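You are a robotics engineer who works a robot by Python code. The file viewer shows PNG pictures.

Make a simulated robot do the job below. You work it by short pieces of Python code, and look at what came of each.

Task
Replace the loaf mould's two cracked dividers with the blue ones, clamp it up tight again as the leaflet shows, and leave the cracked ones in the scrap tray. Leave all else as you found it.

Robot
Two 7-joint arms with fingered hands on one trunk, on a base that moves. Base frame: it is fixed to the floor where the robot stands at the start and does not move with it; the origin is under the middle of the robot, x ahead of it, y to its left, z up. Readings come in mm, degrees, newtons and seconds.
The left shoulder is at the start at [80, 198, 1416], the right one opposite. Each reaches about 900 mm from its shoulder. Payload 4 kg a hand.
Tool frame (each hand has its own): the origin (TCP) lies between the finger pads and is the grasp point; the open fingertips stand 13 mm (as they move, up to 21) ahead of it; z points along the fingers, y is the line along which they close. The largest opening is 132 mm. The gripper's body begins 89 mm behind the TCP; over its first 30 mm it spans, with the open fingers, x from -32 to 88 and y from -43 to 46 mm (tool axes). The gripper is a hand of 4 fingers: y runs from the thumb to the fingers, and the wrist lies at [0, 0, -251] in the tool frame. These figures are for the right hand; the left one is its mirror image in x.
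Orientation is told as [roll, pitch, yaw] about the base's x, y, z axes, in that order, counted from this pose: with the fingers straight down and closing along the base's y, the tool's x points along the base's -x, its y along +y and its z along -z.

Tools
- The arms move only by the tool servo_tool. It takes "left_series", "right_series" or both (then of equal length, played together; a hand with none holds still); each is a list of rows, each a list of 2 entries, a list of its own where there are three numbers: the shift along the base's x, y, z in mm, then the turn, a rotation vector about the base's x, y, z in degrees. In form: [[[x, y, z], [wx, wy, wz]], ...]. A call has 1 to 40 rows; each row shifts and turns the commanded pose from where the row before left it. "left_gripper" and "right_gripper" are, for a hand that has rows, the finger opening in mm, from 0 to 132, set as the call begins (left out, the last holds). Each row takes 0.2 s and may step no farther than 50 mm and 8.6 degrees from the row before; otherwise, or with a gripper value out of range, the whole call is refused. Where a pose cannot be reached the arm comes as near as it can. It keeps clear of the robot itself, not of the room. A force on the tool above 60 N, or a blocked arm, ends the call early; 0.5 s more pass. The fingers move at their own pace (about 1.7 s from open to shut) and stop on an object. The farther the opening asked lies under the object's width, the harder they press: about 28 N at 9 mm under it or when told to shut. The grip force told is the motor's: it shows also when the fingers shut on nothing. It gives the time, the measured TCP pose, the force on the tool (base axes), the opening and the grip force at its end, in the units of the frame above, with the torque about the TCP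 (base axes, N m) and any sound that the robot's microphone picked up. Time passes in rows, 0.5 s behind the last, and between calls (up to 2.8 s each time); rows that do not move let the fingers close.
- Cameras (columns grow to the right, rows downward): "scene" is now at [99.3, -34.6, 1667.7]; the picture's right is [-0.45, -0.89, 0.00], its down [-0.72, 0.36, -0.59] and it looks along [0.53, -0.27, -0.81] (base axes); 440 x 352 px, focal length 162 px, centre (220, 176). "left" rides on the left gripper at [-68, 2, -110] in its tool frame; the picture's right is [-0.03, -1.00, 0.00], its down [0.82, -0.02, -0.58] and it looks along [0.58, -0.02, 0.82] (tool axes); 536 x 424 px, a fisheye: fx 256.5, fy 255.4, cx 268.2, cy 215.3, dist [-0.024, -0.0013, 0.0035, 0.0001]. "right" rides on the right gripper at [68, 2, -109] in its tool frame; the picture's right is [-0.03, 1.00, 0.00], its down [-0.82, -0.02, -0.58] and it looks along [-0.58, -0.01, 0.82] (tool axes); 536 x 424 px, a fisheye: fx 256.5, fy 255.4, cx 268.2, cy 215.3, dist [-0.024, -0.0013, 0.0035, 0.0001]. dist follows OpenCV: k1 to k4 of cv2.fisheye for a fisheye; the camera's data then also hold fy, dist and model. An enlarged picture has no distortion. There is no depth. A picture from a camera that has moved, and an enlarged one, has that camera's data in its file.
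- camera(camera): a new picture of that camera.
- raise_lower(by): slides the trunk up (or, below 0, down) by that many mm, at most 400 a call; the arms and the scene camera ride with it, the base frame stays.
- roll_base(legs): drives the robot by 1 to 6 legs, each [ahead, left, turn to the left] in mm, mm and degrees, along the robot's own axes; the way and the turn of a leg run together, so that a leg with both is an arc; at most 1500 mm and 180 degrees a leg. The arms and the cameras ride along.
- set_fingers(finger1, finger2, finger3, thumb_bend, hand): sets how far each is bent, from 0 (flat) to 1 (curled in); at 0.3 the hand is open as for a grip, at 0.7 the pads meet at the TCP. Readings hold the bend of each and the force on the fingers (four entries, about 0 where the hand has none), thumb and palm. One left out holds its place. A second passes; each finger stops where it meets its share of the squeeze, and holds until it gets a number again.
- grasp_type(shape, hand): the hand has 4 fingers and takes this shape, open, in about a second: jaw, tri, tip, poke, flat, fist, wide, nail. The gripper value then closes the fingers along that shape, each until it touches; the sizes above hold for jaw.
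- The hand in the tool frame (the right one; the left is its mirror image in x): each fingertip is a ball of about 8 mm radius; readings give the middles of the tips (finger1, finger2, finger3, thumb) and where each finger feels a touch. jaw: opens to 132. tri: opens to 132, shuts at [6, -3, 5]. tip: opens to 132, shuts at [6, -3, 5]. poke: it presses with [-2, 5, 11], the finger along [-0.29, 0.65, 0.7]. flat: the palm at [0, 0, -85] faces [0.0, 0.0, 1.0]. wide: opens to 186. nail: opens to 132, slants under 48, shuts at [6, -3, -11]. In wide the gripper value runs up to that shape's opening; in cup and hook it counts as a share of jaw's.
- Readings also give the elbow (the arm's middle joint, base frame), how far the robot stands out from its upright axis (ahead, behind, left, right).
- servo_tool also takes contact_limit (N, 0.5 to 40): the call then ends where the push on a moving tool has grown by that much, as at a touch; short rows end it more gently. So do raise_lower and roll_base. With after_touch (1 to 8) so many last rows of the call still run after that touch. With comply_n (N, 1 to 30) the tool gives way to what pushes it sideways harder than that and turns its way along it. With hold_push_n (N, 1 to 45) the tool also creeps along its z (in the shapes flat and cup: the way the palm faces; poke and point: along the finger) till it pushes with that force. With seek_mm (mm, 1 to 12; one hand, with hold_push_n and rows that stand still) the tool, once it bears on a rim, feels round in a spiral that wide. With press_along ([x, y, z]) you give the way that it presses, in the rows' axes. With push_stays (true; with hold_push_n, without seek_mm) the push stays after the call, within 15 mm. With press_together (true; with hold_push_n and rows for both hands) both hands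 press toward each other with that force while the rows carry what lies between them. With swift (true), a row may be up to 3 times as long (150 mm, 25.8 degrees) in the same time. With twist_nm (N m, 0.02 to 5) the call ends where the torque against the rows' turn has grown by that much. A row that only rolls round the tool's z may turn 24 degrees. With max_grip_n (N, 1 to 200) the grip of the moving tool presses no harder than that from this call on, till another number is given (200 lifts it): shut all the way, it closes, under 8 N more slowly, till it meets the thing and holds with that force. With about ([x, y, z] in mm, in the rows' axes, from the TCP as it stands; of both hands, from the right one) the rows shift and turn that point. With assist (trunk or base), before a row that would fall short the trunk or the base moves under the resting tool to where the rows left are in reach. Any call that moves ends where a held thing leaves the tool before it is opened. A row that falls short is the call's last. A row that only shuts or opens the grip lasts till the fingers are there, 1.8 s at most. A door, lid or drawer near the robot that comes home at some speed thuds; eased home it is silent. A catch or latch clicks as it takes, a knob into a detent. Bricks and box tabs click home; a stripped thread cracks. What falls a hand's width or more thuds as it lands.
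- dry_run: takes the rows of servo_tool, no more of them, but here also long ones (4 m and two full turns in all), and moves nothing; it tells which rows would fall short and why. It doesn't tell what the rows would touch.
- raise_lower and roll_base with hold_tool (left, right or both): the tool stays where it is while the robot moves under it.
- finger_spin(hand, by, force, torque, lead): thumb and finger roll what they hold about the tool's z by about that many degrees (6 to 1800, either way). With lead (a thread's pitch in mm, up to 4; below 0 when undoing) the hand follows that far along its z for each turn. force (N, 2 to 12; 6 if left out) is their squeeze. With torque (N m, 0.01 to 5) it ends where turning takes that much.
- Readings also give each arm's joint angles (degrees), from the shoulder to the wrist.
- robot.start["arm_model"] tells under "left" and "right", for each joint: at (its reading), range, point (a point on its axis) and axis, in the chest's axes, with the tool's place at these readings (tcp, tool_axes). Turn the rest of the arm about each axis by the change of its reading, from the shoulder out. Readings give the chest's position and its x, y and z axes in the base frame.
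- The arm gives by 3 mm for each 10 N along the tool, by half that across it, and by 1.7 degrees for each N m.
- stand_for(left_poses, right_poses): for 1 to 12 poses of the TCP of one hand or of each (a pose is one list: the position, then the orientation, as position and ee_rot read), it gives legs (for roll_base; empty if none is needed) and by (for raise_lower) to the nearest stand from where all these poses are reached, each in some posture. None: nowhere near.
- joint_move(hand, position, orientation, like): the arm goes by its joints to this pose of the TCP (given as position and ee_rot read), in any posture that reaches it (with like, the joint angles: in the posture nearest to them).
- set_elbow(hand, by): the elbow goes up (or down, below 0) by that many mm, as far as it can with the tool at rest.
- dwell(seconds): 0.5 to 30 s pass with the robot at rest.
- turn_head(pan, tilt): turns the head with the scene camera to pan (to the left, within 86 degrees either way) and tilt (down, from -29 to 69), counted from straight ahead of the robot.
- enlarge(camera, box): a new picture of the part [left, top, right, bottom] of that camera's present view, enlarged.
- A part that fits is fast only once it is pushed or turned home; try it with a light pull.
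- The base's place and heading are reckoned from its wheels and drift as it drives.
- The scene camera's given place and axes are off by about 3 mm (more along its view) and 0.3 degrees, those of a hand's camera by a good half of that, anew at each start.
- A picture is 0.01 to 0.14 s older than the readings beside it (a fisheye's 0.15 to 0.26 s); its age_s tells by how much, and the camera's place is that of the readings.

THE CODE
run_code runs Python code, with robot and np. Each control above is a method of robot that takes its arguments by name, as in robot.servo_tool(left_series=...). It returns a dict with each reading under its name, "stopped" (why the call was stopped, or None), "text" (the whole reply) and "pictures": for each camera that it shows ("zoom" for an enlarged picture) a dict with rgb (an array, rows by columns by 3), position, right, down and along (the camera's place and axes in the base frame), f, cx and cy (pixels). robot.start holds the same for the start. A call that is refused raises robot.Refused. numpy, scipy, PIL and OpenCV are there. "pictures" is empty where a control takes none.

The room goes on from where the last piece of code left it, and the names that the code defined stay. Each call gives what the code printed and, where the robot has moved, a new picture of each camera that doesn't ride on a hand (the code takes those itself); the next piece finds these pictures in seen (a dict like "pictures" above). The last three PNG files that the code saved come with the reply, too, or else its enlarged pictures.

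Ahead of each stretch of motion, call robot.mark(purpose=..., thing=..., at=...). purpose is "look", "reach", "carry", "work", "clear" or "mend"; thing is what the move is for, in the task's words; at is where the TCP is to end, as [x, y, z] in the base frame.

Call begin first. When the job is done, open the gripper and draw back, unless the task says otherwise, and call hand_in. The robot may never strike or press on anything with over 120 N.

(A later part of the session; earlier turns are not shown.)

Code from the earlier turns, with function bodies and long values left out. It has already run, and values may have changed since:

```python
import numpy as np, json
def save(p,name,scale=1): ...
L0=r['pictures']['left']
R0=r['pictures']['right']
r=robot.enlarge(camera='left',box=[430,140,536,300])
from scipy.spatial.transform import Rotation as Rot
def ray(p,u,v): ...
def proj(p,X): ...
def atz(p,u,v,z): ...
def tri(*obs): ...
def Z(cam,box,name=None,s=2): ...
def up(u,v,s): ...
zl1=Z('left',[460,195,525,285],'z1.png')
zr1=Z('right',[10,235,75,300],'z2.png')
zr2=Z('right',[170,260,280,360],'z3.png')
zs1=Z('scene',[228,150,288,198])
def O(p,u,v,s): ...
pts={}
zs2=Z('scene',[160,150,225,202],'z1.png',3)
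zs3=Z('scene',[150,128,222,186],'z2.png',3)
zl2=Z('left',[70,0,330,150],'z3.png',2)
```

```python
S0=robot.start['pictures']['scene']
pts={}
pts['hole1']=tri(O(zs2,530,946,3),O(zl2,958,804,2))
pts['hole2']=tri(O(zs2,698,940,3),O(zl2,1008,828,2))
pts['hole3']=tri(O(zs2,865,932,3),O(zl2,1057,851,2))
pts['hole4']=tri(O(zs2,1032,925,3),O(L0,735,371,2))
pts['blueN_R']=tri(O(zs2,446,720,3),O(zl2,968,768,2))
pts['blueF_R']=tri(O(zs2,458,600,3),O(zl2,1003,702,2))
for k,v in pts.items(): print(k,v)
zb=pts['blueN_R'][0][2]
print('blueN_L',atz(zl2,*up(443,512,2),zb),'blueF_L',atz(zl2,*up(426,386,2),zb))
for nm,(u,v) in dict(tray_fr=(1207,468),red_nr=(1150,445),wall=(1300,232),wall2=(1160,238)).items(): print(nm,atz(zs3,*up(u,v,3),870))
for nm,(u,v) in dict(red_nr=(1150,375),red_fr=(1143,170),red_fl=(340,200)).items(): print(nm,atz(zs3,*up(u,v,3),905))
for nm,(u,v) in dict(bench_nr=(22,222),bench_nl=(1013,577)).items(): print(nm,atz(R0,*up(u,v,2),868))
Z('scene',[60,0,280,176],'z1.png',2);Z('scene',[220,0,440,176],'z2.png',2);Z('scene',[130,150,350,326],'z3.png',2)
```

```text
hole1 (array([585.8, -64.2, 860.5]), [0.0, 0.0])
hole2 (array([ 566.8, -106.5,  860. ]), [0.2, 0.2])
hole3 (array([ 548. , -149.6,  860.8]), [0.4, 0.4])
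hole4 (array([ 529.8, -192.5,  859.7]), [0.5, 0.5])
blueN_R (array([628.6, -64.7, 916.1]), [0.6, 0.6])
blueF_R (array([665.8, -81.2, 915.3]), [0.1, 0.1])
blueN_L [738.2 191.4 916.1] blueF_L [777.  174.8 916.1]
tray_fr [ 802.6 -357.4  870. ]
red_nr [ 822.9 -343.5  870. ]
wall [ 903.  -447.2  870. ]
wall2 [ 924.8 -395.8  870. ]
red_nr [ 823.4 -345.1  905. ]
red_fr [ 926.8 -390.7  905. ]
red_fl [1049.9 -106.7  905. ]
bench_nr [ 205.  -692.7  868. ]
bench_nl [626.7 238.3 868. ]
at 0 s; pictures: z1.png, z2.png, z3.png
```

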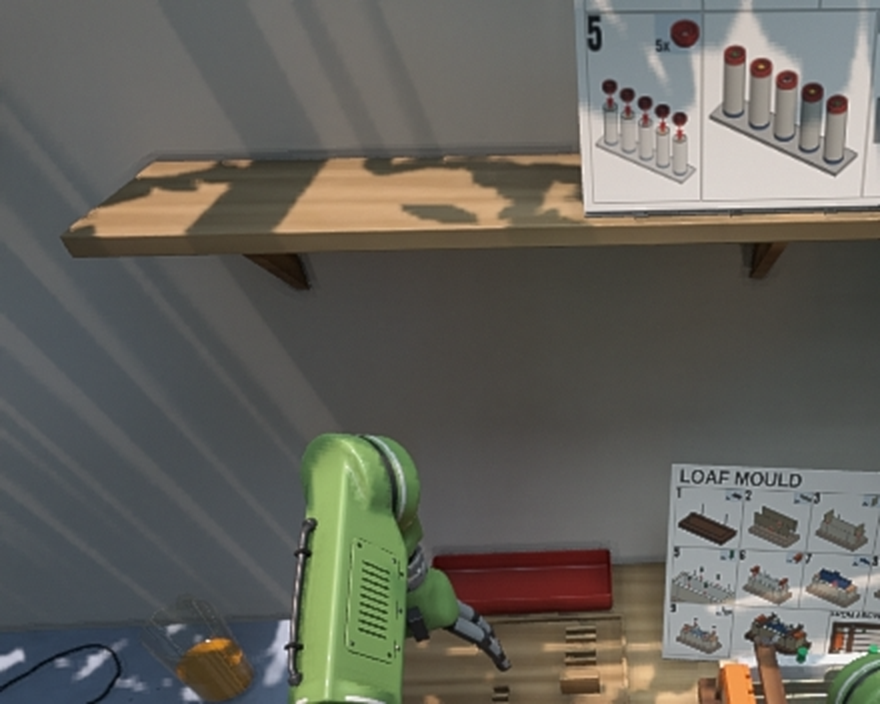

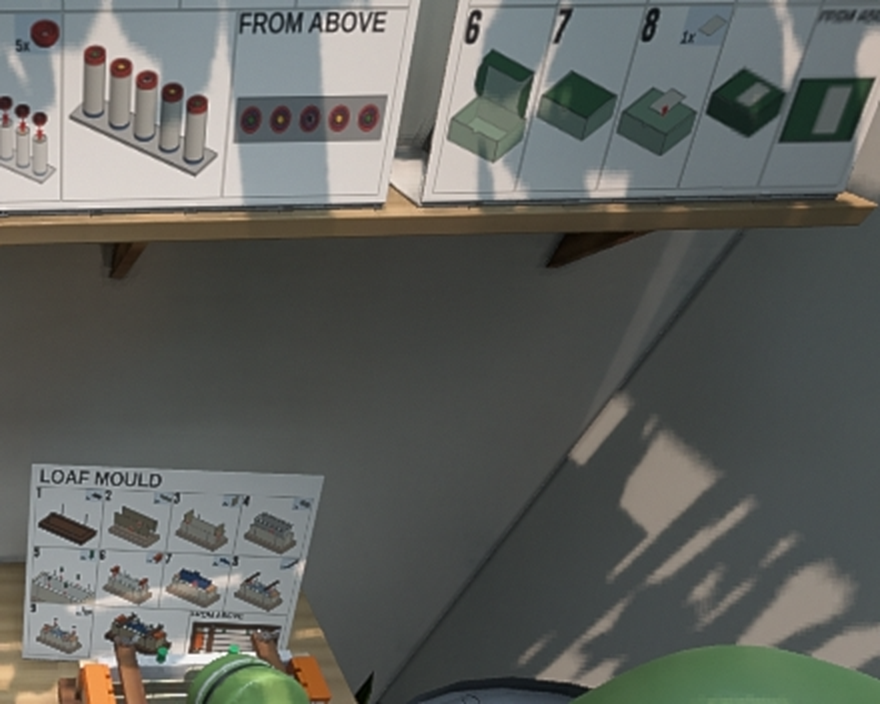

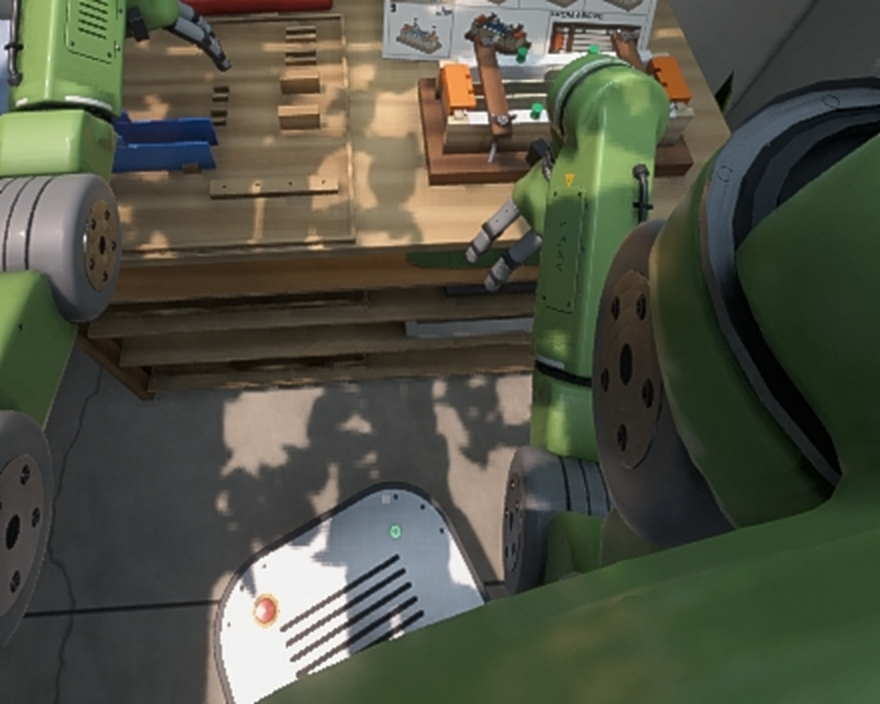

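```python
TH=np.radians(-23.5)
EA=np.array([np.cos(TH),np.sin(TH),0]); EL=np.array([-np.sin(TH),np.cos(TH),0]); EZ=np.array([0,0,1.])
def B(X): X=np.array(X,float); return np.array([X@EA,X@EL,X[2]])
def W(a,l,z): return a*EA+l*EL+z*EZ
zb3=Z('scene',[130,150,350,326]); zb1=Z('scene',[60,0,280,176]); zb2=Z('scene',[220,0,440,176])
led=tri(O(zb3,265,610,2),O(L0,451,385,2),O(R0,817,101,2)); print('led',led)
for uv in [(300,525),(380,482),(470,570),(218,620)]: print('base',atz(zb3,*up(*uv,2),led[0][2]))
zl=Z('scene',[226,114,300,173]); zr0=Z('right',[0,210,130,350]); zl0=Z('left',[430,140,536,300])
X=tri(O(zb2,323,476,2),O(zr0,53,784,2)); print('leaflet top right',B(X[0]),X[1])
print('leaflet top left',B(atz(zb2,*up(33,465,2),X[0][2])))
print('leaflet bottom left',B(atz(zb2,*up(22,657,2),845)))
for nm,uv in dict(base_nl_bot=(208,1021),).items(): print(nm,B(atz(zs1,*up(*uv,3),845)))
X=tri(O(zs1,217,957,3),O(R0,584,553,2)); print('base nl top',B(X[0]),X[1])
X=tri(O(zs1,208,1021,3),O(R0,582,515,2)); print('base nl bot',B(X[0]),X[1])
X=tri(O(zs1,151,431,3),O(zl0,692,82,2)); print('base fl top',B(X[0]),X[1])
X=tri(O(zb3,356,243,2),O(L0,711,453,2)); print('tray nr',B(X[0]),X[1])
for uv in [(150,268),(400,250)]: print('bench edge',B(atz(zb3,*up(*uv,2),845)))
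for nm,(u,v) in dict(red_nr=(1150,445),wall=(1300,232),wall2=(1160,238)).items(): print(nm,B(atz(zs3,*up(u,v,3),845)))
for zz in (880,885,890): print([B(atz(zs3,*up(u,v,3),zz)) for nm,(u,v) in dict(red_nr=(1150,375),red_fr=(1143,170),red_fl=(340,200)).items()])
# shelf back edge on wall
def ata(p,u,v,a):
    o,d=ray(p,u,v); return o+d*(a-o@EA)/(d@EA)
sb=ata(zb1,*up(400,157,2),1035); print('shelf back',B(sb)); print('shelf front',B(atz(zb1,*up(400,228,2),sb[2])))
print('bracket low',B(ata(zb1,*up(308,290,2),1035)))
```

```text
led (array([138.3, 137.8, 227.4]), [4.3, 2.5, 2.0])
base [223.6  29.2 227.4]
base [ 218.4 -136.7  227.4]
base [  23.2 -217.8  227.4]
base [160.  212.3 227.4]
leaflet top right [ 888.4 -497.3 1114.6] [0.6, 0.6]
leaflet top left [ 937.9  -85.5 1114.6]
leaflet bottom left [803.2 -66.7 845. ]
base_nl_bot [ 556.4 -117.8  845. ]
base nl top [ 554.5 -117.3  886.5] [2.7, 2.7]
base nl bot [ 553.6 -117.4  854. ] [2.1, 2.1]
base fl top [ 729.8 -119.9  878.2] [1.7, 1.7]
tray nr [477.6  -8.  840.4] [1.8, 1.8]
bench edge [453.8 268.6 845. ]
bench edge [460.8 -65.4 845. ]
red_nr [916.3  13.3 845. ]
wall [1034.7  -51.9  845. ]
wall2 [1034.2    5.8  845. ]
[array([918.5,  12. , 880. ]), array([1035.3,   11.4,  880. ]), array([1034.9,  331. ,  880. ])]
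[array([913.4,  12. , 885. ]), array([1029.4,   11.4,  885. ]), array([1029. ,  328.9,  885. ])]
[array([908.2,  12. , 890. ]), array([1023.4,   11.4,  890. ]), array([1023.1,  326.9,  890. ])]
shelf back [1035.   224.2 1446.7]
shelf front [ 820.3  189.4 1446.7]
bracket low [1035.   378.  1316.5]
at 0 s; pictures: 024_zoom.png, 025_zoom.png, 026_zoom.png
```

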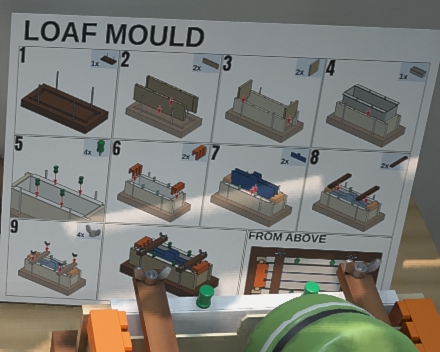

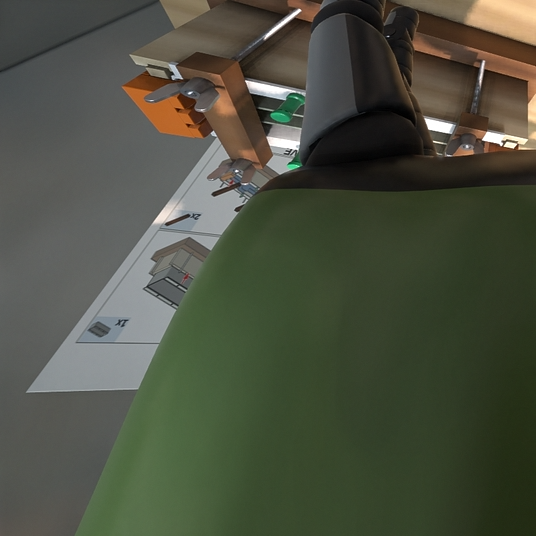

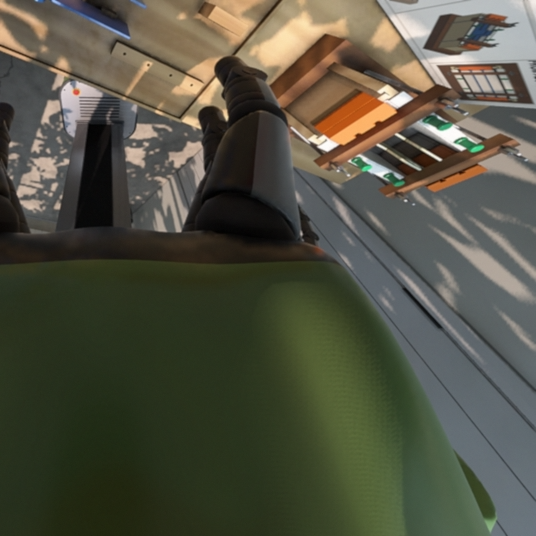

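```python
from scipy.optimize import least_squares
AM=robot.start['arm_model']
R00=np.array([[-1,0,0],[0,1,0],[0,0,-1.]]).T
def ori(rpy): return Rot.from_euler('xyz',rpy,degrees=True).as_matrix()@R00
def rpy_of(R): return Rot.from_matrix(R@R00.T).as_euler('xyz',degrees=True)
def fk(h,q,pts=False):
    m=AM[h]; R=np.eye(3); t=np.zeros(3); P=[]
    for i in range(7):
        ax=np.array(m['axis'][i],float); ax/=np.linalg.norm(ax); p=np.array(m['point'][i])
        P.append(R@p+t)
        Ri=Rot.from_rotvec(ax*np.radians(q[i]-m['at'][i])).as_matrix()
        t=t+R@(p-Ri@p); R=R@Ri
    o=(R@np.array(m['tcp'])+t, R@np.array(m['tool_axes']).T)
    return o+(np.array(P),) if pts else o
def ik(h,p,R,q0=None):
    m=AM[h]; lo,hi=np.array(m['range']).T; q0=np.clip(np.array(m['at'] if q0 is None else q0,float),lo+1,hi-1); mid=(lo+hi)/2
    def f(q):
        pp,RR=fk(h,q); return np.r_[pp-p,300*Rot.from_matrix(RR@R.T).as_rotvec(),0.6*((q-mid)/(hi-lo)*2)[:6]**3]
    s=least_squares(f,q0,bounds=(lo,hi)); return s.x,np.linalg.norm(s.fun[:6])
def Rb(yaw,tilt=0): # bench-frame orientation: yaw, then lean so the fingers point ahead by tilt
    return Rot.from_euler('y',-tilt,degrees=True).as_matrix()@ori([0,0,yaw])
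tests={'right':[('NL',(578,-200,992),Rb(0)),('FL',(712,-202,992),Rb(0)),('NR',(578,-404,992),Rb(0)),('FR',(712,-406,992),Rb(0)),('FRup',(712,-406,1060),Rb(0)),('park',(650,-50,855),Rb(0)),('park2',(500,-50,855),Rb(0)),('park3',(760,-50,855),Rb(0))],
'left':[('div',(660,-302,965),Rb(90)),('divup',(660,-302,1090),Rb(90)),('blue',(643,330,925),Rb(90)),('scrap',(950,170,915),Rb(90,50)),('scrap0',(975,170,935),Rb(90,0)),('scrap30',(960,170,925),Rb(90,30))]}
for st in [(170,-150,1416),(170,-150,1340),(180,-120,1360)]:
    print(st)
    for h in tests:
        for nm,p,R in tests[h]:
            q,e=ik(h,np.array(p)-np.array(st),R); print('  ',h,nm,q,round(e,1))
```

```text
(170, -150, 1416)
   right NL [-23.9 -27.3  70.1  67.9 123.3 143.8  57.1] 0.0
   right FL [-17.2   5.6  56.8  41.7 132.3 131.2  59.5] 0.0
   right NR [  9.9 -33.   70.2  74.4 121.6 145.9  21.6] 0.0
   right FR [  7.3  -0.1  61.3  43.6 131.3 132.6  34. ] 0.0
   right FRup [  7.3   0.1  72.4  38.8 122.  145.3  24.7] 0.0
   right park [-36.4  24.8   9.7  54.7 145.4 108.4  91.6] 0.0
   right park2 [-49.6   0.1  16.2  82.  138.2 121.8  97.6] 0.0
   right park3 [-30.   61.9 -12.1  18.9 157.7  78.9  97.6] 17.6
   left div [-40.4  28.8  23.1  48.9 135.7 125.9  -4. ] 0.0
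   left divup [-40.4  25.   55.   29.9 124.5 142.2 -15.2] 0.0
   left blue [ 35.4  11.6  33.7  54.5 136.5 124.2 -78.8] 0.0
   left scrap [  7.4  40.7 -12.1  53.7 164.   38.9  -9.9] 49.6
   left scrap0 [  9.5  71.1 -12.1  18.8 157.6  78.8 -31.8] 100.1
   left scrap30 [  9.4  57.2 -12.1  36.4 164.   60.4 -24.5] 29.8
(170, -150, 1340)
   right NL [-23.8 -30.5  86.9  61.2 107.1 162.6  40.9] 0.0
   right FL [-17.2   5.9  69.9  35.1 122.9 144.3  50.1] 0.0
   right NR [  9.9 -38.2  89.4  66.8 105.7 164.    5.8] 0.0
   right FR [  7.3   0.4  73.6  38.1 120.7 146.9  23.4] 0.0
   right FRup [  7.3   4.   84.3  28.7 109.2 160.3  11.9] 0.0
   right park [-36.4  16.4  29.5  54.1 136.6 124.5  82.9] 0.0
   right park2 [-49.6 -17.4  56.6  63.7 133.6 129.3  93.1] 0.0
   right park3 [-30.   53.8  -0.6  31.5 148.3 102.2  88.2] 0.0
   left div [-40.4  24.1  46.4  35.8 129.6 135.1 -10.1] 0.0
   left divup [-40.4  30.6  63.8  20.5 115.  153.8 -24.7] 0.0
   left blue [ 35.4   5.   59.2  40.8 131.1 132.7 -84.2] 0.0
   left scrap [  9.   38.9 -12.1  72.4 164.   60.1 -22.2] 38.9
   left scrap0 [  9.4  77.1 -12.1  18.8 154.   88.3 -35.3] 83.6
   left scrap30 [ 11.2  58.5 -12.1  46.7 164.   75.3 -33.1] 6.0
(180, -120, 1360)
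   right NL [-19.9 -35.   83.   68.8 110.  159.5  39.9] 0.0
   right FL [-14.1  -0.   70.5  39.8 123.9 142.9  48. ] 0.0
   right NR [ 15.3 -37.3  83.4  70.8 109.3 160.1   4. ] 0.0
   right FR [ 11.2  -1.6  71.4  40.8 123.3 143.7  22.1] 0.0
   right FRup [ 11.2   1.   82.1  33.  111.8 157.5  10.6] 0.0
   right park [-34.2  10.9  29.1  59.6 136.9 123.9  81. ] 0.0
   right park2 [-47.7 -20.2  49.2  73.9 133.7 129.1  91.3] 0.0
   right park3 [-27.9  43.8   4.4  39.5 146.4 106.3  84.2] 0.0
   left div [-43.4  29.4  35.3  39.6 131.9 131.7  -4.7] 0.0
   left divup [-43.4  33.   56.3  23.8 118.8 149.3 -17.9] 0.0
   left blue [ 33.1  -2.2  60.9  45.5 131.9 131.5 -81.1] 0.0
   left scrap [  6.5  35.8 -12.1  73.2 164.   56.7 -18.8] 32.3
   left scrap0 [  7.2  75.4 -12.1  18.8 154.4  87.2 -32.7] 76.3
   left scrap30 [  8.9  54.5 -11.7  49.8 164.   74.4 -30.7] 0.8
at 0 s; pictures: none, as the robot has not moved
```

```python
for st in [(195,-130,1416),(195,-130,1376),(195,-130,1340),(195,-130,1290)]:
    print(st)
    for t in (25,35,45):
        p=np.array([1012-80*np.sin(np.radians(t)),170,849+80*np.cos(np.radians(t))])
        for dz in (0,90):
            q,e=ik('left',p+[0,0,dz]-np.array(st),Rb(90,t)); print('   scrap',t,dz,q,round(e,1))
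    for nm,p in (('NL',(578,-200,992)),('NLup',(578,-200,1050)),('NRup',(578,-404,1050))):
        q,e=ik('right',np.array(p)-np.array(st),Rb(0)); print('   ',nm,q,round(e,1))
```

```text
(195, -130, 1416)
   scrap 25 0 [  8.2  60.6 -12.1  30.5 164.   62.5 -24.9] 23.3
   scrap 25 90 [  9.6  57.2   0.2  34.3 161.7  79.4 -32.9] 0.0
   scrap 35 0 [  7.9  47.7 -12.1  50.1 164.   60.4 -23. ] 25.5
   scrap 35 90 [ 10.3  47.7 -11.6  64.7 164.   78.5 -33.3] 0.9
   scrap 45 0 [  6.8  38.1 -12.1  60.  164.   49.5 -15.6] 38.4
   scrap 45 90 [  9.   37.8 -12.1  77.2 164.   70.  -27.5] 20.7
    NL [-22.4 -34.   70.1  75.8 121.3 146.3  53.7] 0.0
    NLup [-22.4 -37.9  84.   71.  108.8 160.7  41.2] 0.0
    NRup [ 14.3 -41.9  84.5  74.8 107.9 161.7   3.6] 0.0
(195, -130, 1376)
   scrap 25 0 [  9.   62.4 -12.1  33.7 164.   69.4 -28.9] 9.0
   scrap 25 90 [  9.6  55.7   3.3  40.  158.1  88.7 -35.9] 0.0
   scrap 35 0 [  9.   47.1 -12.1  58.  164.   69.3 -28.2] 14.7
   scrap 35 90 [ 10.4  40.1   7.   58.9 161.5  85.1 -35.2] 0.0
   scrap 45 0 [  7.7  37.3 -12.1  69.2 164.   59.7 -21.6] 31.3
   scrap 45 90 [ 10.1  39.1 -12.1  82.  164.   77.1 -31.4] 11.3
    NL [-22.4 -36.6  79.3  73.  113.  156.1  45.4] 0.0
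    NLup [-22.4 -41.9  95.   65.8 105.8 164.   38.2] 7.3
    NRup [ 14.3 -46.6  95.   70.8 105.7 164.    1.4] 9.4
(195, -130, 1340)
   scrap 25 0 [  9.6  58.6  -1.6  31.5 163.2  75.5 -31.8] 0.0
   scrap 25 90 [  9.6  56.1   4.9  43.4 155.1  95.7 -38.4] 0.0
   scrap 35 0 [ 10.   47.5 -12.   63.2 164.   76.1 -32. ] 4.8
   scrap 35 90 [ 10.4  41.5   7.6  62.3 158.7  92.  -37.3] 0.0
   scrap 45 0 [  8.7  37.5 -12.1  75.2 164.   67.3 -26. ] 23.8
   scrap 45 90 [ 11.1  40.6 -11.9  85.2 164.   82.8 -34.5] 2.5
    NL [-22.4 -39.8  89.9  67.9 105.8 164.   38.2] 0.0
    NLup [-22.4 -43.   95.   70.3 105.8 164.   38.2] 34.0
    NRup [ 14.3 -48.3  95.   75.9 105.7 164.    1.4] 35.7
(195, -130, 1290)
   scrap 25 0 [  9.6  55.7   3.   39.6 158.4  87.8 -35.6] 0.0
   scrap 25 90 [  9.6  58.4   6.5  45.9 151.2 104.2 -41.7] 0.0
   scrap 35 0 [ 10.4  40.    6.9  58.5 161.9  84.3 -35. ] 0.0
   scrap 35 90 [ 10.4  44.4   8.4  65.3 154.8 100.8 -40.4] 0.0
   scrap 45 0 [ 10.   38.9 -12.1  81.5 164.   76.4 -31.1] 12.3
   scrap 45 90 [ 11.3  34.2   7.8  78.1 161.4  90.5 -36.9] 0.0
    NL [-22.4 -42.8  95.   69.3 105.8 164.   38.2] 28.1
    NLup [-22.4 -44.5  95.   76.7 105.8 164.   38.2] 70.1
    NRup [ 14.3 -50.6  95.   83.2 105.7 164.    1.4] 71.5
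at 0 s; pictures: none, as the robot has not moved
```

```python
from scipy.spatial.transform import Slerp
LAST=dict(robot.start); LOG=[]
def note(r):
    for k,v in r.items():
        if k!='pictures': LAST[k]=v
    return r
def meas(h): return np.array(LAST[h+'_position'],float),ori(LAST[h+'_ee_rot'])
CMD={h:meas(h) for h in ('left','right')}
def RW(yaw,tilt=0,side=0):
    # bench-frame orientation -> base frame. tilt: fingers lean ahead; side: fingers lean to the right
    Rl=Rot.from_euler('x',-side,degrees=True).as_matrix()@Rot.from_euler('y',-tilt,degrees=True).as_matrix()@ori([0,0,yaw])
    return Rot.from_euler('z',TH).as_matrix()@Rl
def path(start,wps,v=32,w=7,blend=40,n=None):
    P=[np.array(start[0],float)]; Q=[start[1]]
    for p,R in wps: P.append(np.array(p,float)); Q.append(Q[-1] if R is None else R)
    rq=Rot.from_matrix(np.array(Q)); sl=Slerp(np.arange(len(P)),rq)
    S=[];T=[]
    def add(p,t): S.append(p);T.append(t)
    add(P[0],0)
    for i in range(1,len(P)):
        if i<len(P)-1:
            d0=np.linalg.norm(P[i]-P[i-1]); d1=np.linalg.norm(P[i+1]-P[i]); b=min(blend,d0*.5,d1*.5)
            f0=b/max(d0,1e-6); f1=b/max(d1,1e-6)
            A=P[i]+(P[i-1]-P[i])*f0; C=P[i]+(P[i+1]-P[i])*f1
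            s0,t0=S[-1],T[-1]
            for u in np.linspace(0,1,40)[1:]: add(s0+(A-s0)*u,t0+(i-f0-t0)*u)
            for u in np.linspace(0,1,20)[1:]: add((1-u)**2*A+2*u*(1-u)*P[i]+u*u*C,(1-u)**2*(i-f0)+2*u*(1-u)*i+u*u*(i+f1))
        else:
            s0,t0=S[-1],T[-1]
            for u in np.linspace(0,1,40)[1:]: add(s0+(P[i]-s0)*u,t0+(i-t0)*u)
    S=np.array(S);T=np.clip(np.array(T),0,len(P)-1); RR=sl(T)
    ds=np.maximum(np.linalg.norm(np.diff(S,axis=0),axis=1)/v,np.degrees((RR[1:]*RR[:-1].inv()).magnitude())/w)+1e-9
    c=np.r_[0,np.cumsum(ds)]; L=c[-1]
    if n is None: n=int(np.ceil(L+ (2 if L>3 else 0.6)))
    n=max(n,1)
    wt=np.minimum(1,np.minimum(np.arange(1,n+1)/2.6,np.arange(n,0,-1)/3.2)) if n>3 else np.ones(n)
    u=np.cumsum(wt)/wt.sum()*L
    return [(np.array([np.interp(x,c,S[:,k]) for k in range(3)]),sl([np.interp(x,c,T)])[0].as_matrix()) for x in u]
def rows_of(start,poses):
    out=[];p0,R0_=start
    for p,R in poses:
        out.append([[float(x) for x in p-p0],[float(x) for x in np.degrees(Rot.from_matrix(R@R0_.T).as_rotvec())]]); p0,R0_=p,R
    return out
def byaw(R): return rpy_of(Rot.from_euler('z',-TH).as_matrix()@R)
def show(h,r=None):
    p,R=meas(h); s=f"{h}: t={LAST['clock']:.1f} B={B(p)} rpy={byaw(R)} d={B(p-CMD[h][0])} F={B(LAST[h+'_ft_force'])} M={np.round(B(LAST[h+'_moment']),2).tolist()} w={LAST[h+'_width']} g={LAST[h+'_grasp_force']} ff={LAST[h+'_finger forces']}"
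    if r is not None and r.get('stopped'): s+=' STOP:'+str(r['stopped'])
    if r is not None and r.get('sound'): s+=' SOUND:'+str(r['sound'])
    print(s)
def play(poses,grip=None,quiet=False,**kw):
    # poses: {hand:[(p,R),...]}
    a={}
    n=max(len(v) for v in poses.values())
    for h,ps in poses.items():
        ps=ps+[ps[-1]]*(n-len(ps)); a[h+'_series']=rows_of(CMD[h],ps)
    for h,g in (grip or {}).items(): a[h+'_gripper']=float(g)
    r=note(robot.servo_tool(**a,**kw)); LOG.append(r)
    for h,ps in poses.items():
        CMD[h]=ps[-1] if not (r['stopped'] or 'hold_push_n' in kw or 'comply_n' in kw) else meas(h)
        if not quiet: show(h,r)
    return r
def go(h,wps,grip=None,v=32,w=7,blend=40,n=None,hold=0,quiet=False,**kw):
    ps=path(CMD[h],wps,v,w,blend,n); ps+= [ps[-1]]*hold
    return play({h:ps},None if grip is None else {h:grip},quiet=quiet,**kw)
def mark(purpose,thing,at): robot.mark(purpose=purpose,thing=thing,at=[round(float(x),1) for x in at])
RzT=Rot.from_euler('z',-TH).as_matrix()
pr=(np.array([385,-110,1110.]),ori([0,0,0])); pl=(np.array([455,240,1085.]),RzT@RW(90,0,25))
a=path(CMD['left'],[pl]); b=path(CMD['right'],[(np.array([300,-345,1075.]),None),pr],n=len(a))
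d=robot.dry_run(left_series=rows_of(CMD['left'],a),right_series=rows_of(CMD['right'],b)); print(len(a),d['text'])
print(max(np.linalg.norm(x[0]) for x in rows_of(CMD['right'],b)), min(np.linalg.norm(x[0]-y[0]) for x,y in zip(a,b)))
```

```text
16 right hand would fall short: row 1, 2, 3, 4, 5, 8, 9, 10, 11, 12, 13, 14, 15, 16 (row 1: the arm would meet the robot's body; short by 9.0 mm and 0.0 degrees; no clear posture reaches the last pose from here; it does with the base -100.0 mm ahead and 0.0 to the left; it does with the tool turned by [11.0, -11.0, 0.0] degrees about the base axes; with assist the robot looks for a place from which the rows are in reach)
left fingertips at the last pose, as now bent (base frame): [[380.0, 256.0, 1074.0], [380.0, 223.0, 1090.0], [528.0, 224.0, 1090.0], [528.0, 256.0, 1075.0]]
right fingertips at the last pose, as now bent (base frame): [[367.0, -35.0, 1106.0], [403.0, -35.0, 1106.0], [403.0, -183.0, 1106.0], [367.0, -183.0, 1106.0]]
23.631396470069387 357.80581325629686
at 0 s; pictures: scene
```

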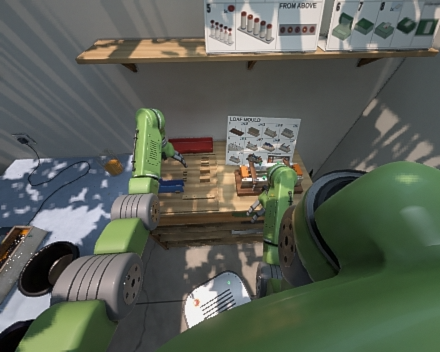

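```python
def dry(h,wps,start=None):
    rows=rows_of(CMD[h],[(np.array(p,float),R) for p,R in wps])
    t=robot.dry_run(**{h+'_series':rows})['text']; return t.split('\n')[0][:330]
I0=ori([0,0,0])
print(dry('right',[((300,-356,1000),I0)]))
print(dry('right',[((330,-330,1000),I0)]))
print(dry('right',[((370,-260,1000),I0)]))
print(dry('right',[((370,-260,1000),I0),((450,-200,1060),I0)]))
for x in (380,400,420,450):
  for y in (-70,-270):
    for z in (992,1050,1100):
        print(x,y,z,dry('right',[((400,-280,1010),I0),((480,-200,1050),I0),((x,y,z),I0)])[:130])
```

```text
every row is in reach
every row is in reach
every row is in reach
every row is in reach
380 -70 992 every row is in reach
380 -70 1050 every row is in reach
380 -70 1100 right hand would fall short: row 3 (row 3: joint 3, 6 at its end (1 is at the shoulder); short by 54.0 mm and 0.0 degrees; no clea
380 -270 992 every row is in reach
380 -270 1050 right hand would fall short: row 3 (row 3: the arm would meet the robot's body; short by 30.0 mm and 0.0 degrees; no clear posture
380 -270 1100 right hand would fall short: row 3 (row 3: the arm would meet the robot's body; short by 51.0 mm and 0.0 degrees; no clear posture
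400 -70 992 every row is in reach
400 -70 1050 every row is in reach
400 -70 1100 right hand would fall short: row 3 (row 3: joint 3, 6 at its end (1 is at the shoulder); short by 40.0 mm and 0.0 degrees; no clea
400 -270 992 every row is in reach
400 -270 1050 every row is in reach
400 -270 1100 right hand would fall short: row 3 (row 3: joint 3, 6 at its end (1 is at the shoulder); short by 35.0 mm and 0.0 degrees; no clea
420 -70 992 every row is in reach
420 -70 1050 every row is in reach
420 -70 1100 right hand would fall short: row 3 (row 3: joint 3, 6 at its end (1 is at the shoulder); short by 20.0 mm and 0.0 degrees; no clea
420 -270 992 every row is in reach
420 -270 1050 every row is in reach
420 -270 1100 right hand would fall short: row 3 (row 3: joint 3, 6 at its end (1 is at the shoulder); short by 24.0 mm and 0.0 degrees; no clea
450 -70 992 every row is in reach
450 -70 1050 every row is in reach
450 -70 1100 every row is in reach
450 -270 992 every row is in reach
450 -270 1050 every row is in reach
450 -270 1100 right hand would fall short: row 3 (row 3: joint 3, 6 at its end (1 is at the shoulder); short by 5.0 mm and 0.0 degrees; no clear
at 0 s; pictures: scene
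```

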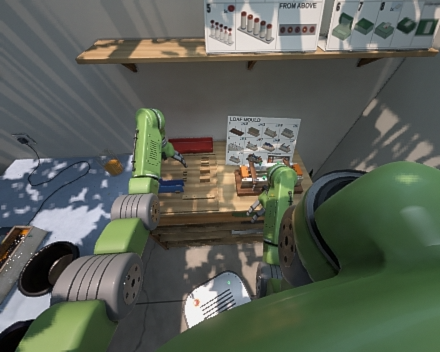

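```python
pr=(np.array([450,-150,1080.]),I0); pl=(np.array([470,235,1085.]),RzT@RW(90,0,25))
a=path(CMD['left'],[pl]); b=path(CMD['right'],[(np.array([375,-270,1015.]),None),pr],n=len(a))
d=robot.dry_run(left_series=rows_of(CMD['left'],a),right_series=rows_of(CMD['right'],b)); print(d['text'])
if d['text'].startswith('every'):
    mark('reach','wing nuts of the loaf mould',W(622,-275,1080))
    r=play({'left':a,'right':b}); print(r['text'])
    tgt=W(172,-125,0); x0,y0,h0=LAST['robot x, y, heading']
    print(tgt,x0,y0,h0)
```

```text
every row is in reach
left fingertips at the last pose, as now bent (base frame): [[395.0, 252.0, 1074.0], [395.0, 219.0, 1090.0], [543.0, 219.0, 1090.0], [543.0, 252.0, 1075.0]]
right fingertips at the last pose, as now bent (base frame): [[432.0, -75.0, 1076.0], [468.0, -75.0, 1076.0], [467.0, -223.0, 1076.0], [431.0, -223.0, 1076.0]]
left: t=4.5 B=[ 335.   404.8 1084.9] rpy=[ -0.   25.  113.5] d=[-2.4  1.9 -0.1] F=[ 0.   0.4 -0.2] M=[-0.01, -0.01, -0.02] w=131.7 g=0.0 ff=[0.0, 0.0, 0.0, 0.0, 0.0, 0.1]
right: t=4.5 B=[ 471.6   42.1 1080.4] rpy=[ 0.   0.  23.5] d=[-0.8  0.2  0.4] F=[-0.7 -0.5  1.1] M=[0.02, -0.01, 0.01] w=131.9 g=0.0 ff=[0.0, 0.0, 0.1, 0.0, 0.0, 0.0]
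clock: 4.5
left_position: [468.6, 237.7, 1084.9]
left_ee_rot: [0.0, 25.0, 90.0]
left_ft_force: [0.2, 0.4, -0.2]
left_moment: [-0.01, -0.01, -0.02]
left_width: 131.7
left_grasp_force: 0.0
left_shape: jaw
left_bend: [0.3, 0.3, 0.3, 0.3]
left_finger forces: [0.0, 0.0, 0.0, 0.0, 0.0, 0.1]
left_fingertips: [[-17.9, 74.4, 5.1], [18.0, 74.5, 4.7], [17.6, -74.1, 5.1], [-18.0, -74.2, 5.1]]
left_joint angles: [20.8, -17.8, 82.8, 46.8, 131.4, 165.1, -84.6]
left_elbow: [191.7, 239.1, 1235.7]
right_position: [449.3, -149.5, 1080.4]
right_ee_rot: [0.0, 0.0, 0.0]
right_ft_force: [-0.8, -0.2, 1.1]
right_moment: [0.01, -0.02, 0.01]
right_width: 131.9
right_grasp_force: 0.0
right_shape: jaw
right_bend: [0.3, 0.3, 0.3, 0.3]
right_finger forces: [0.0, 0.0, 0.1, 0.0, 0.0, 0.0]
right_fingertips: [[17.1, 73.4, 5.5], [-18.1, 73.8, 5.2], [-17.4, -73.3, 5.0], [18.2, -73.9, 4.8]]
right_joint angles: [-7.5, -26.6, 83.0, 61.9, 104.9, 164.9, 22.4]
right_elbow: [165.8, -185.2, 1217.9]
left joints allow a turn about the tool's z of: [90.0, -250.0]
right joints allow a turn about the tool's z of: [140.0, -200.0]
trunk travel left (down, up): [-825.0, 15.0]
robot x, y, heading: [1.8, -0.5, 0.1]
stands out: [551.0, 275.0, 402.0, 275.0]
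chest position: [3.7, 0.3, 1433.3]
chest axes: [[1.0, 0.0, -0.0016], [0.0, 1.0, -0.0003], [0.0016, 0.0003, 1.0]]
head pan, tilt: [-26.7, 53.6]
[ 107.9 -183.2    0. ] 1.8 -0.5 0.1
at 4 s; pictures: scene
```

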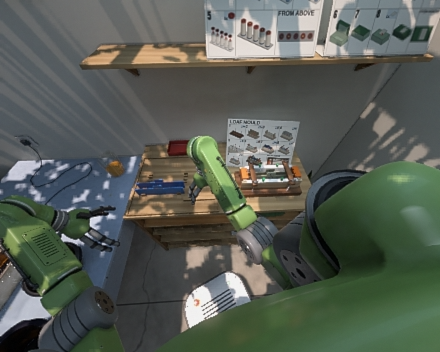

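```python
zs4=Z('scene',[232,147,308,207],'z1.png',3)
zs5=Z('scene',[125,160,195,216],'z2.png',3)
th=np.radians(-23.5-h0); d=tgt[:2]-[x0,y0]
c,s=np.cos(-th/2-np.radians(h0)),np.sin(-th/2-np.radians(h0)); leg=np.array([[c,-s],[s,c]])@d/(np.sin(th/2)/(th/2)); print(leg)
mark('reach','wing nuts of the loaf mould',W(622,-275,1080))
r=note(robot.roll_base(legs=[[float(leg[0]),float(leg[1]),float(np.degrees(th))]])); print(r['text'])
for h in CMD: CMD[h]=meas(h); show(h)
```

```text
[ 141.9 -158.5]
clock: 6.8
left_position: [632.5, -156.1, 1089.3]
left_ee_rot: [0.0, 24.9, 66.1]
left_ft_force: [-0.6, 0.4, 0.9]
left_moment: [-0.01, -0.02, 0.0]
left_width: 131.7
left_grasp_force: 0.2
left_shape: jaw
left_bend: [0.3, 0.3, 0.3, 0.3]
left_finger forces: [0.0, 0.1, 0.0, 0.0, 0.1, 0.0]
left_fingertips: [[-17.9, 74.4, 5.1], [18.0, 74.5, 4.7], [17.6, -74.1, 5.1], [-18.0, -74.2, 5.1]]
left_joint angles: [20.7, -18.0, 83.9, 45.9, 131.4, 165.1, -84.6]
left_elbow: [375.3, -40.8, 1241.6]
right_position: [459.8, -502.3, 1083.0]
right_ee_rot: [0.1, 0.0, -23.7]
right_ft_force: [-0.4, -0.2, 0.2]
right_moment: [0.05, -0.01, 0.01]
right_width: 131.9
right_grasp_force: 0.0
right_shape: jaw
right_bend: [0.3, 0.3, 0.3, 0.3]
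right_finger forces: [0.0, 0.0, 0.1, 0.0, 0.0, 0.0]
right_fingertips: [[17.1, 73.4, 5.5], [-18.1, 73.8, 5.2], [-17.4, -73.3, 5.0], [18.2, -73.9, 4.8]]
right_joint angles: [-7.5, -26.8, 84.2, 61.0, 104.8, 165.1, 22.2]
right_elbow: [180.6, -420.3, 1222.7]
trunk travel left (down, up): [-842.0, -2.0]
robot x, y, heading: [105.3, -184.0, -23.9]
stands out: [553.0, 275.0, 399.0, 276.0]
chest position: [110.2, -187.6, 1432.3]
chest axes: [[0.9148, -0.404, -0.003], [0.404, 0.9148, 0.0013], [0.0022, -0.0024, 1.0]]
head pan, tilt: [-26.7, 53.6]
left: t=6.8 B=[ 642.3  109.1 1089.3] rpy=[-0.  24.9 89.6] d=[0. 0. 0.] F=[-0.7  0.1  0.9] M=[-0.0, -0.02, 0.0] w=131.7 g=0.2 ff=[0.0, 0.1, 0.0, 0.0, 0.1, 0.0]
right: t=6.8 B=[ 622.  -277.3 1083. ] rpy=[ 0.1  0.  -0.2] d=[0. 0. 0.] F=[-0.3 -0.3  0.2] M=[0.05, 0.01, 0.01] w=131.9 g=0.0 ff=[0.0, 0.0, 0.1, 0.0, 0.0, 0.0]
at 7 s; pictures: scene, z1.png, z2.png
```

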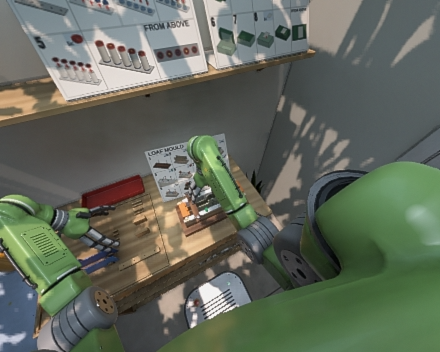

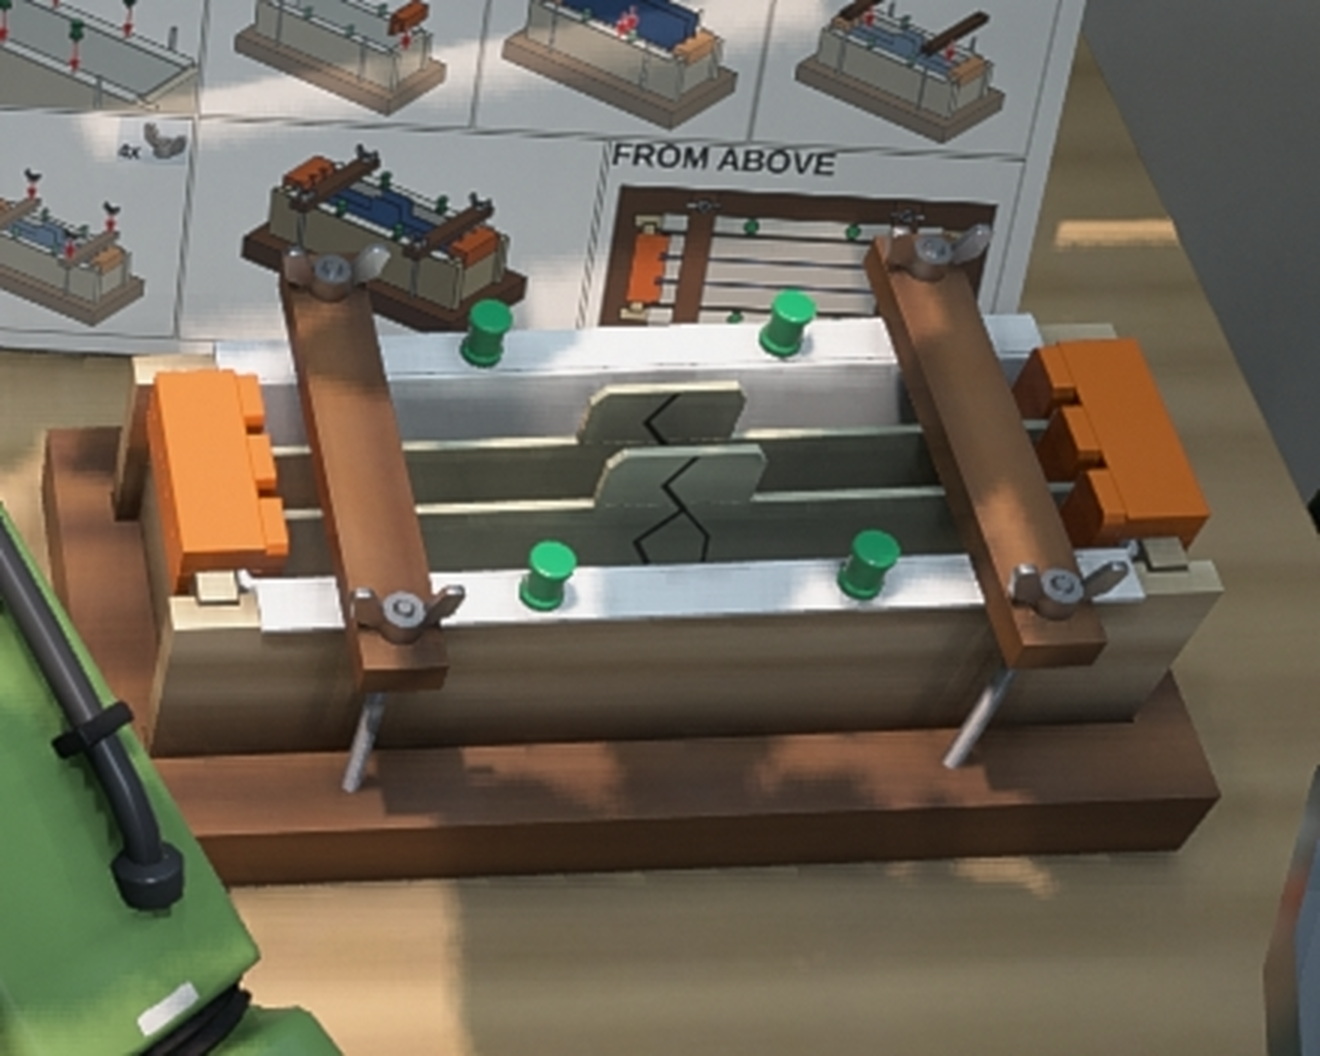

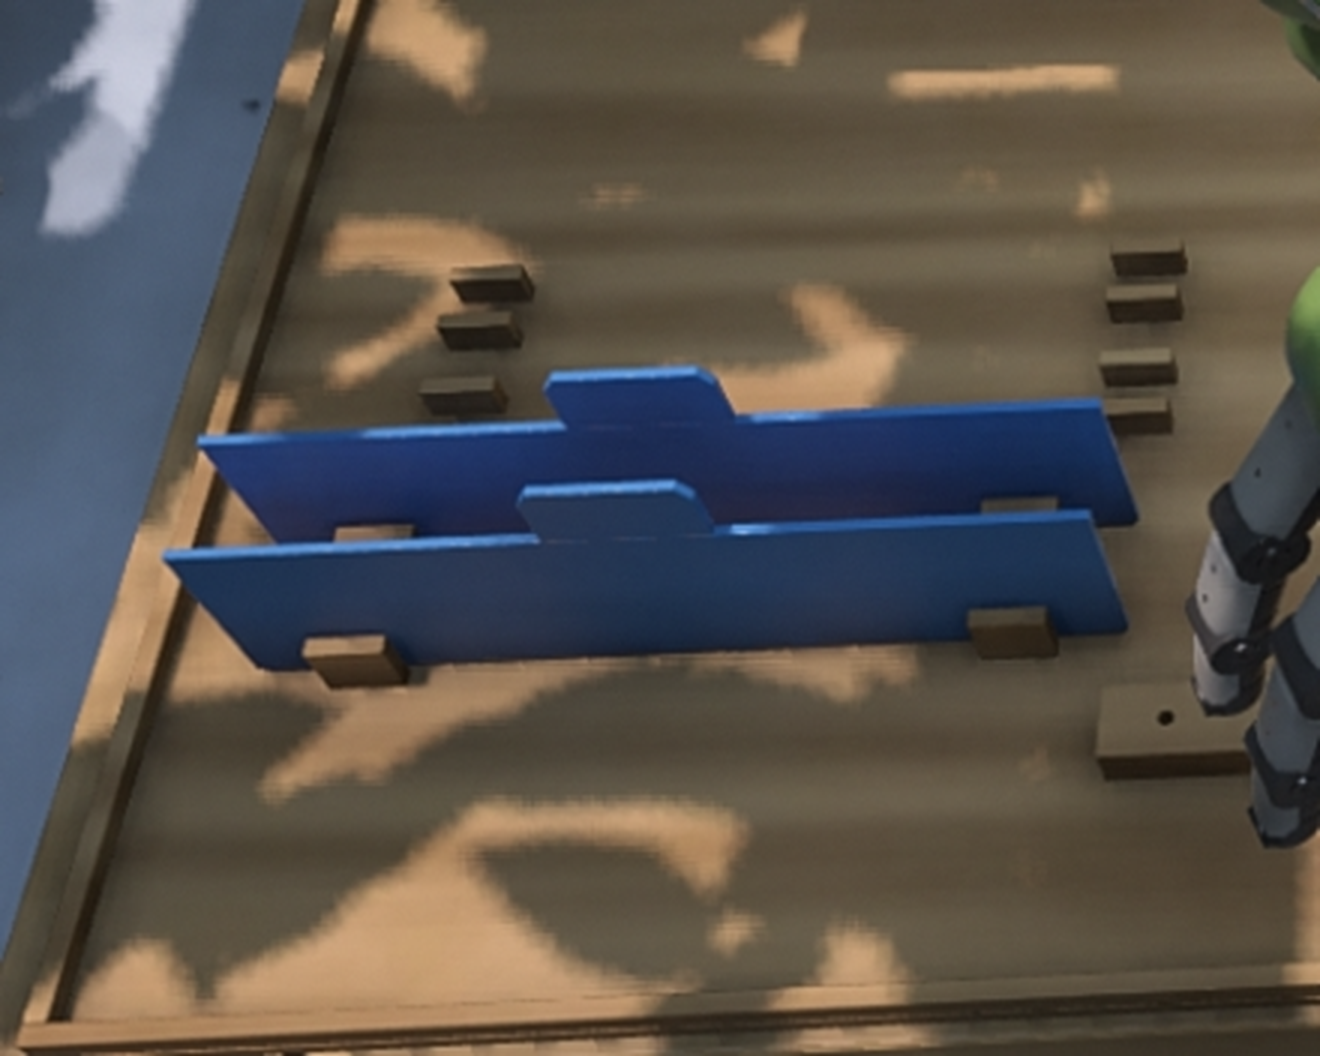

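```python
def cam(c,name=None,s=2):
    p=robot.camera(camera=c)['pictures'][c]
    if name: save(p,name,s)
    return p
R1=cam('right','r.png'); L1=cam('left','l.png')
zs6=Z('scene',[170,180,250,244],'z1.png',3)
```

```text
at 7 s; pictures: r.png, l.png, z1.png
```

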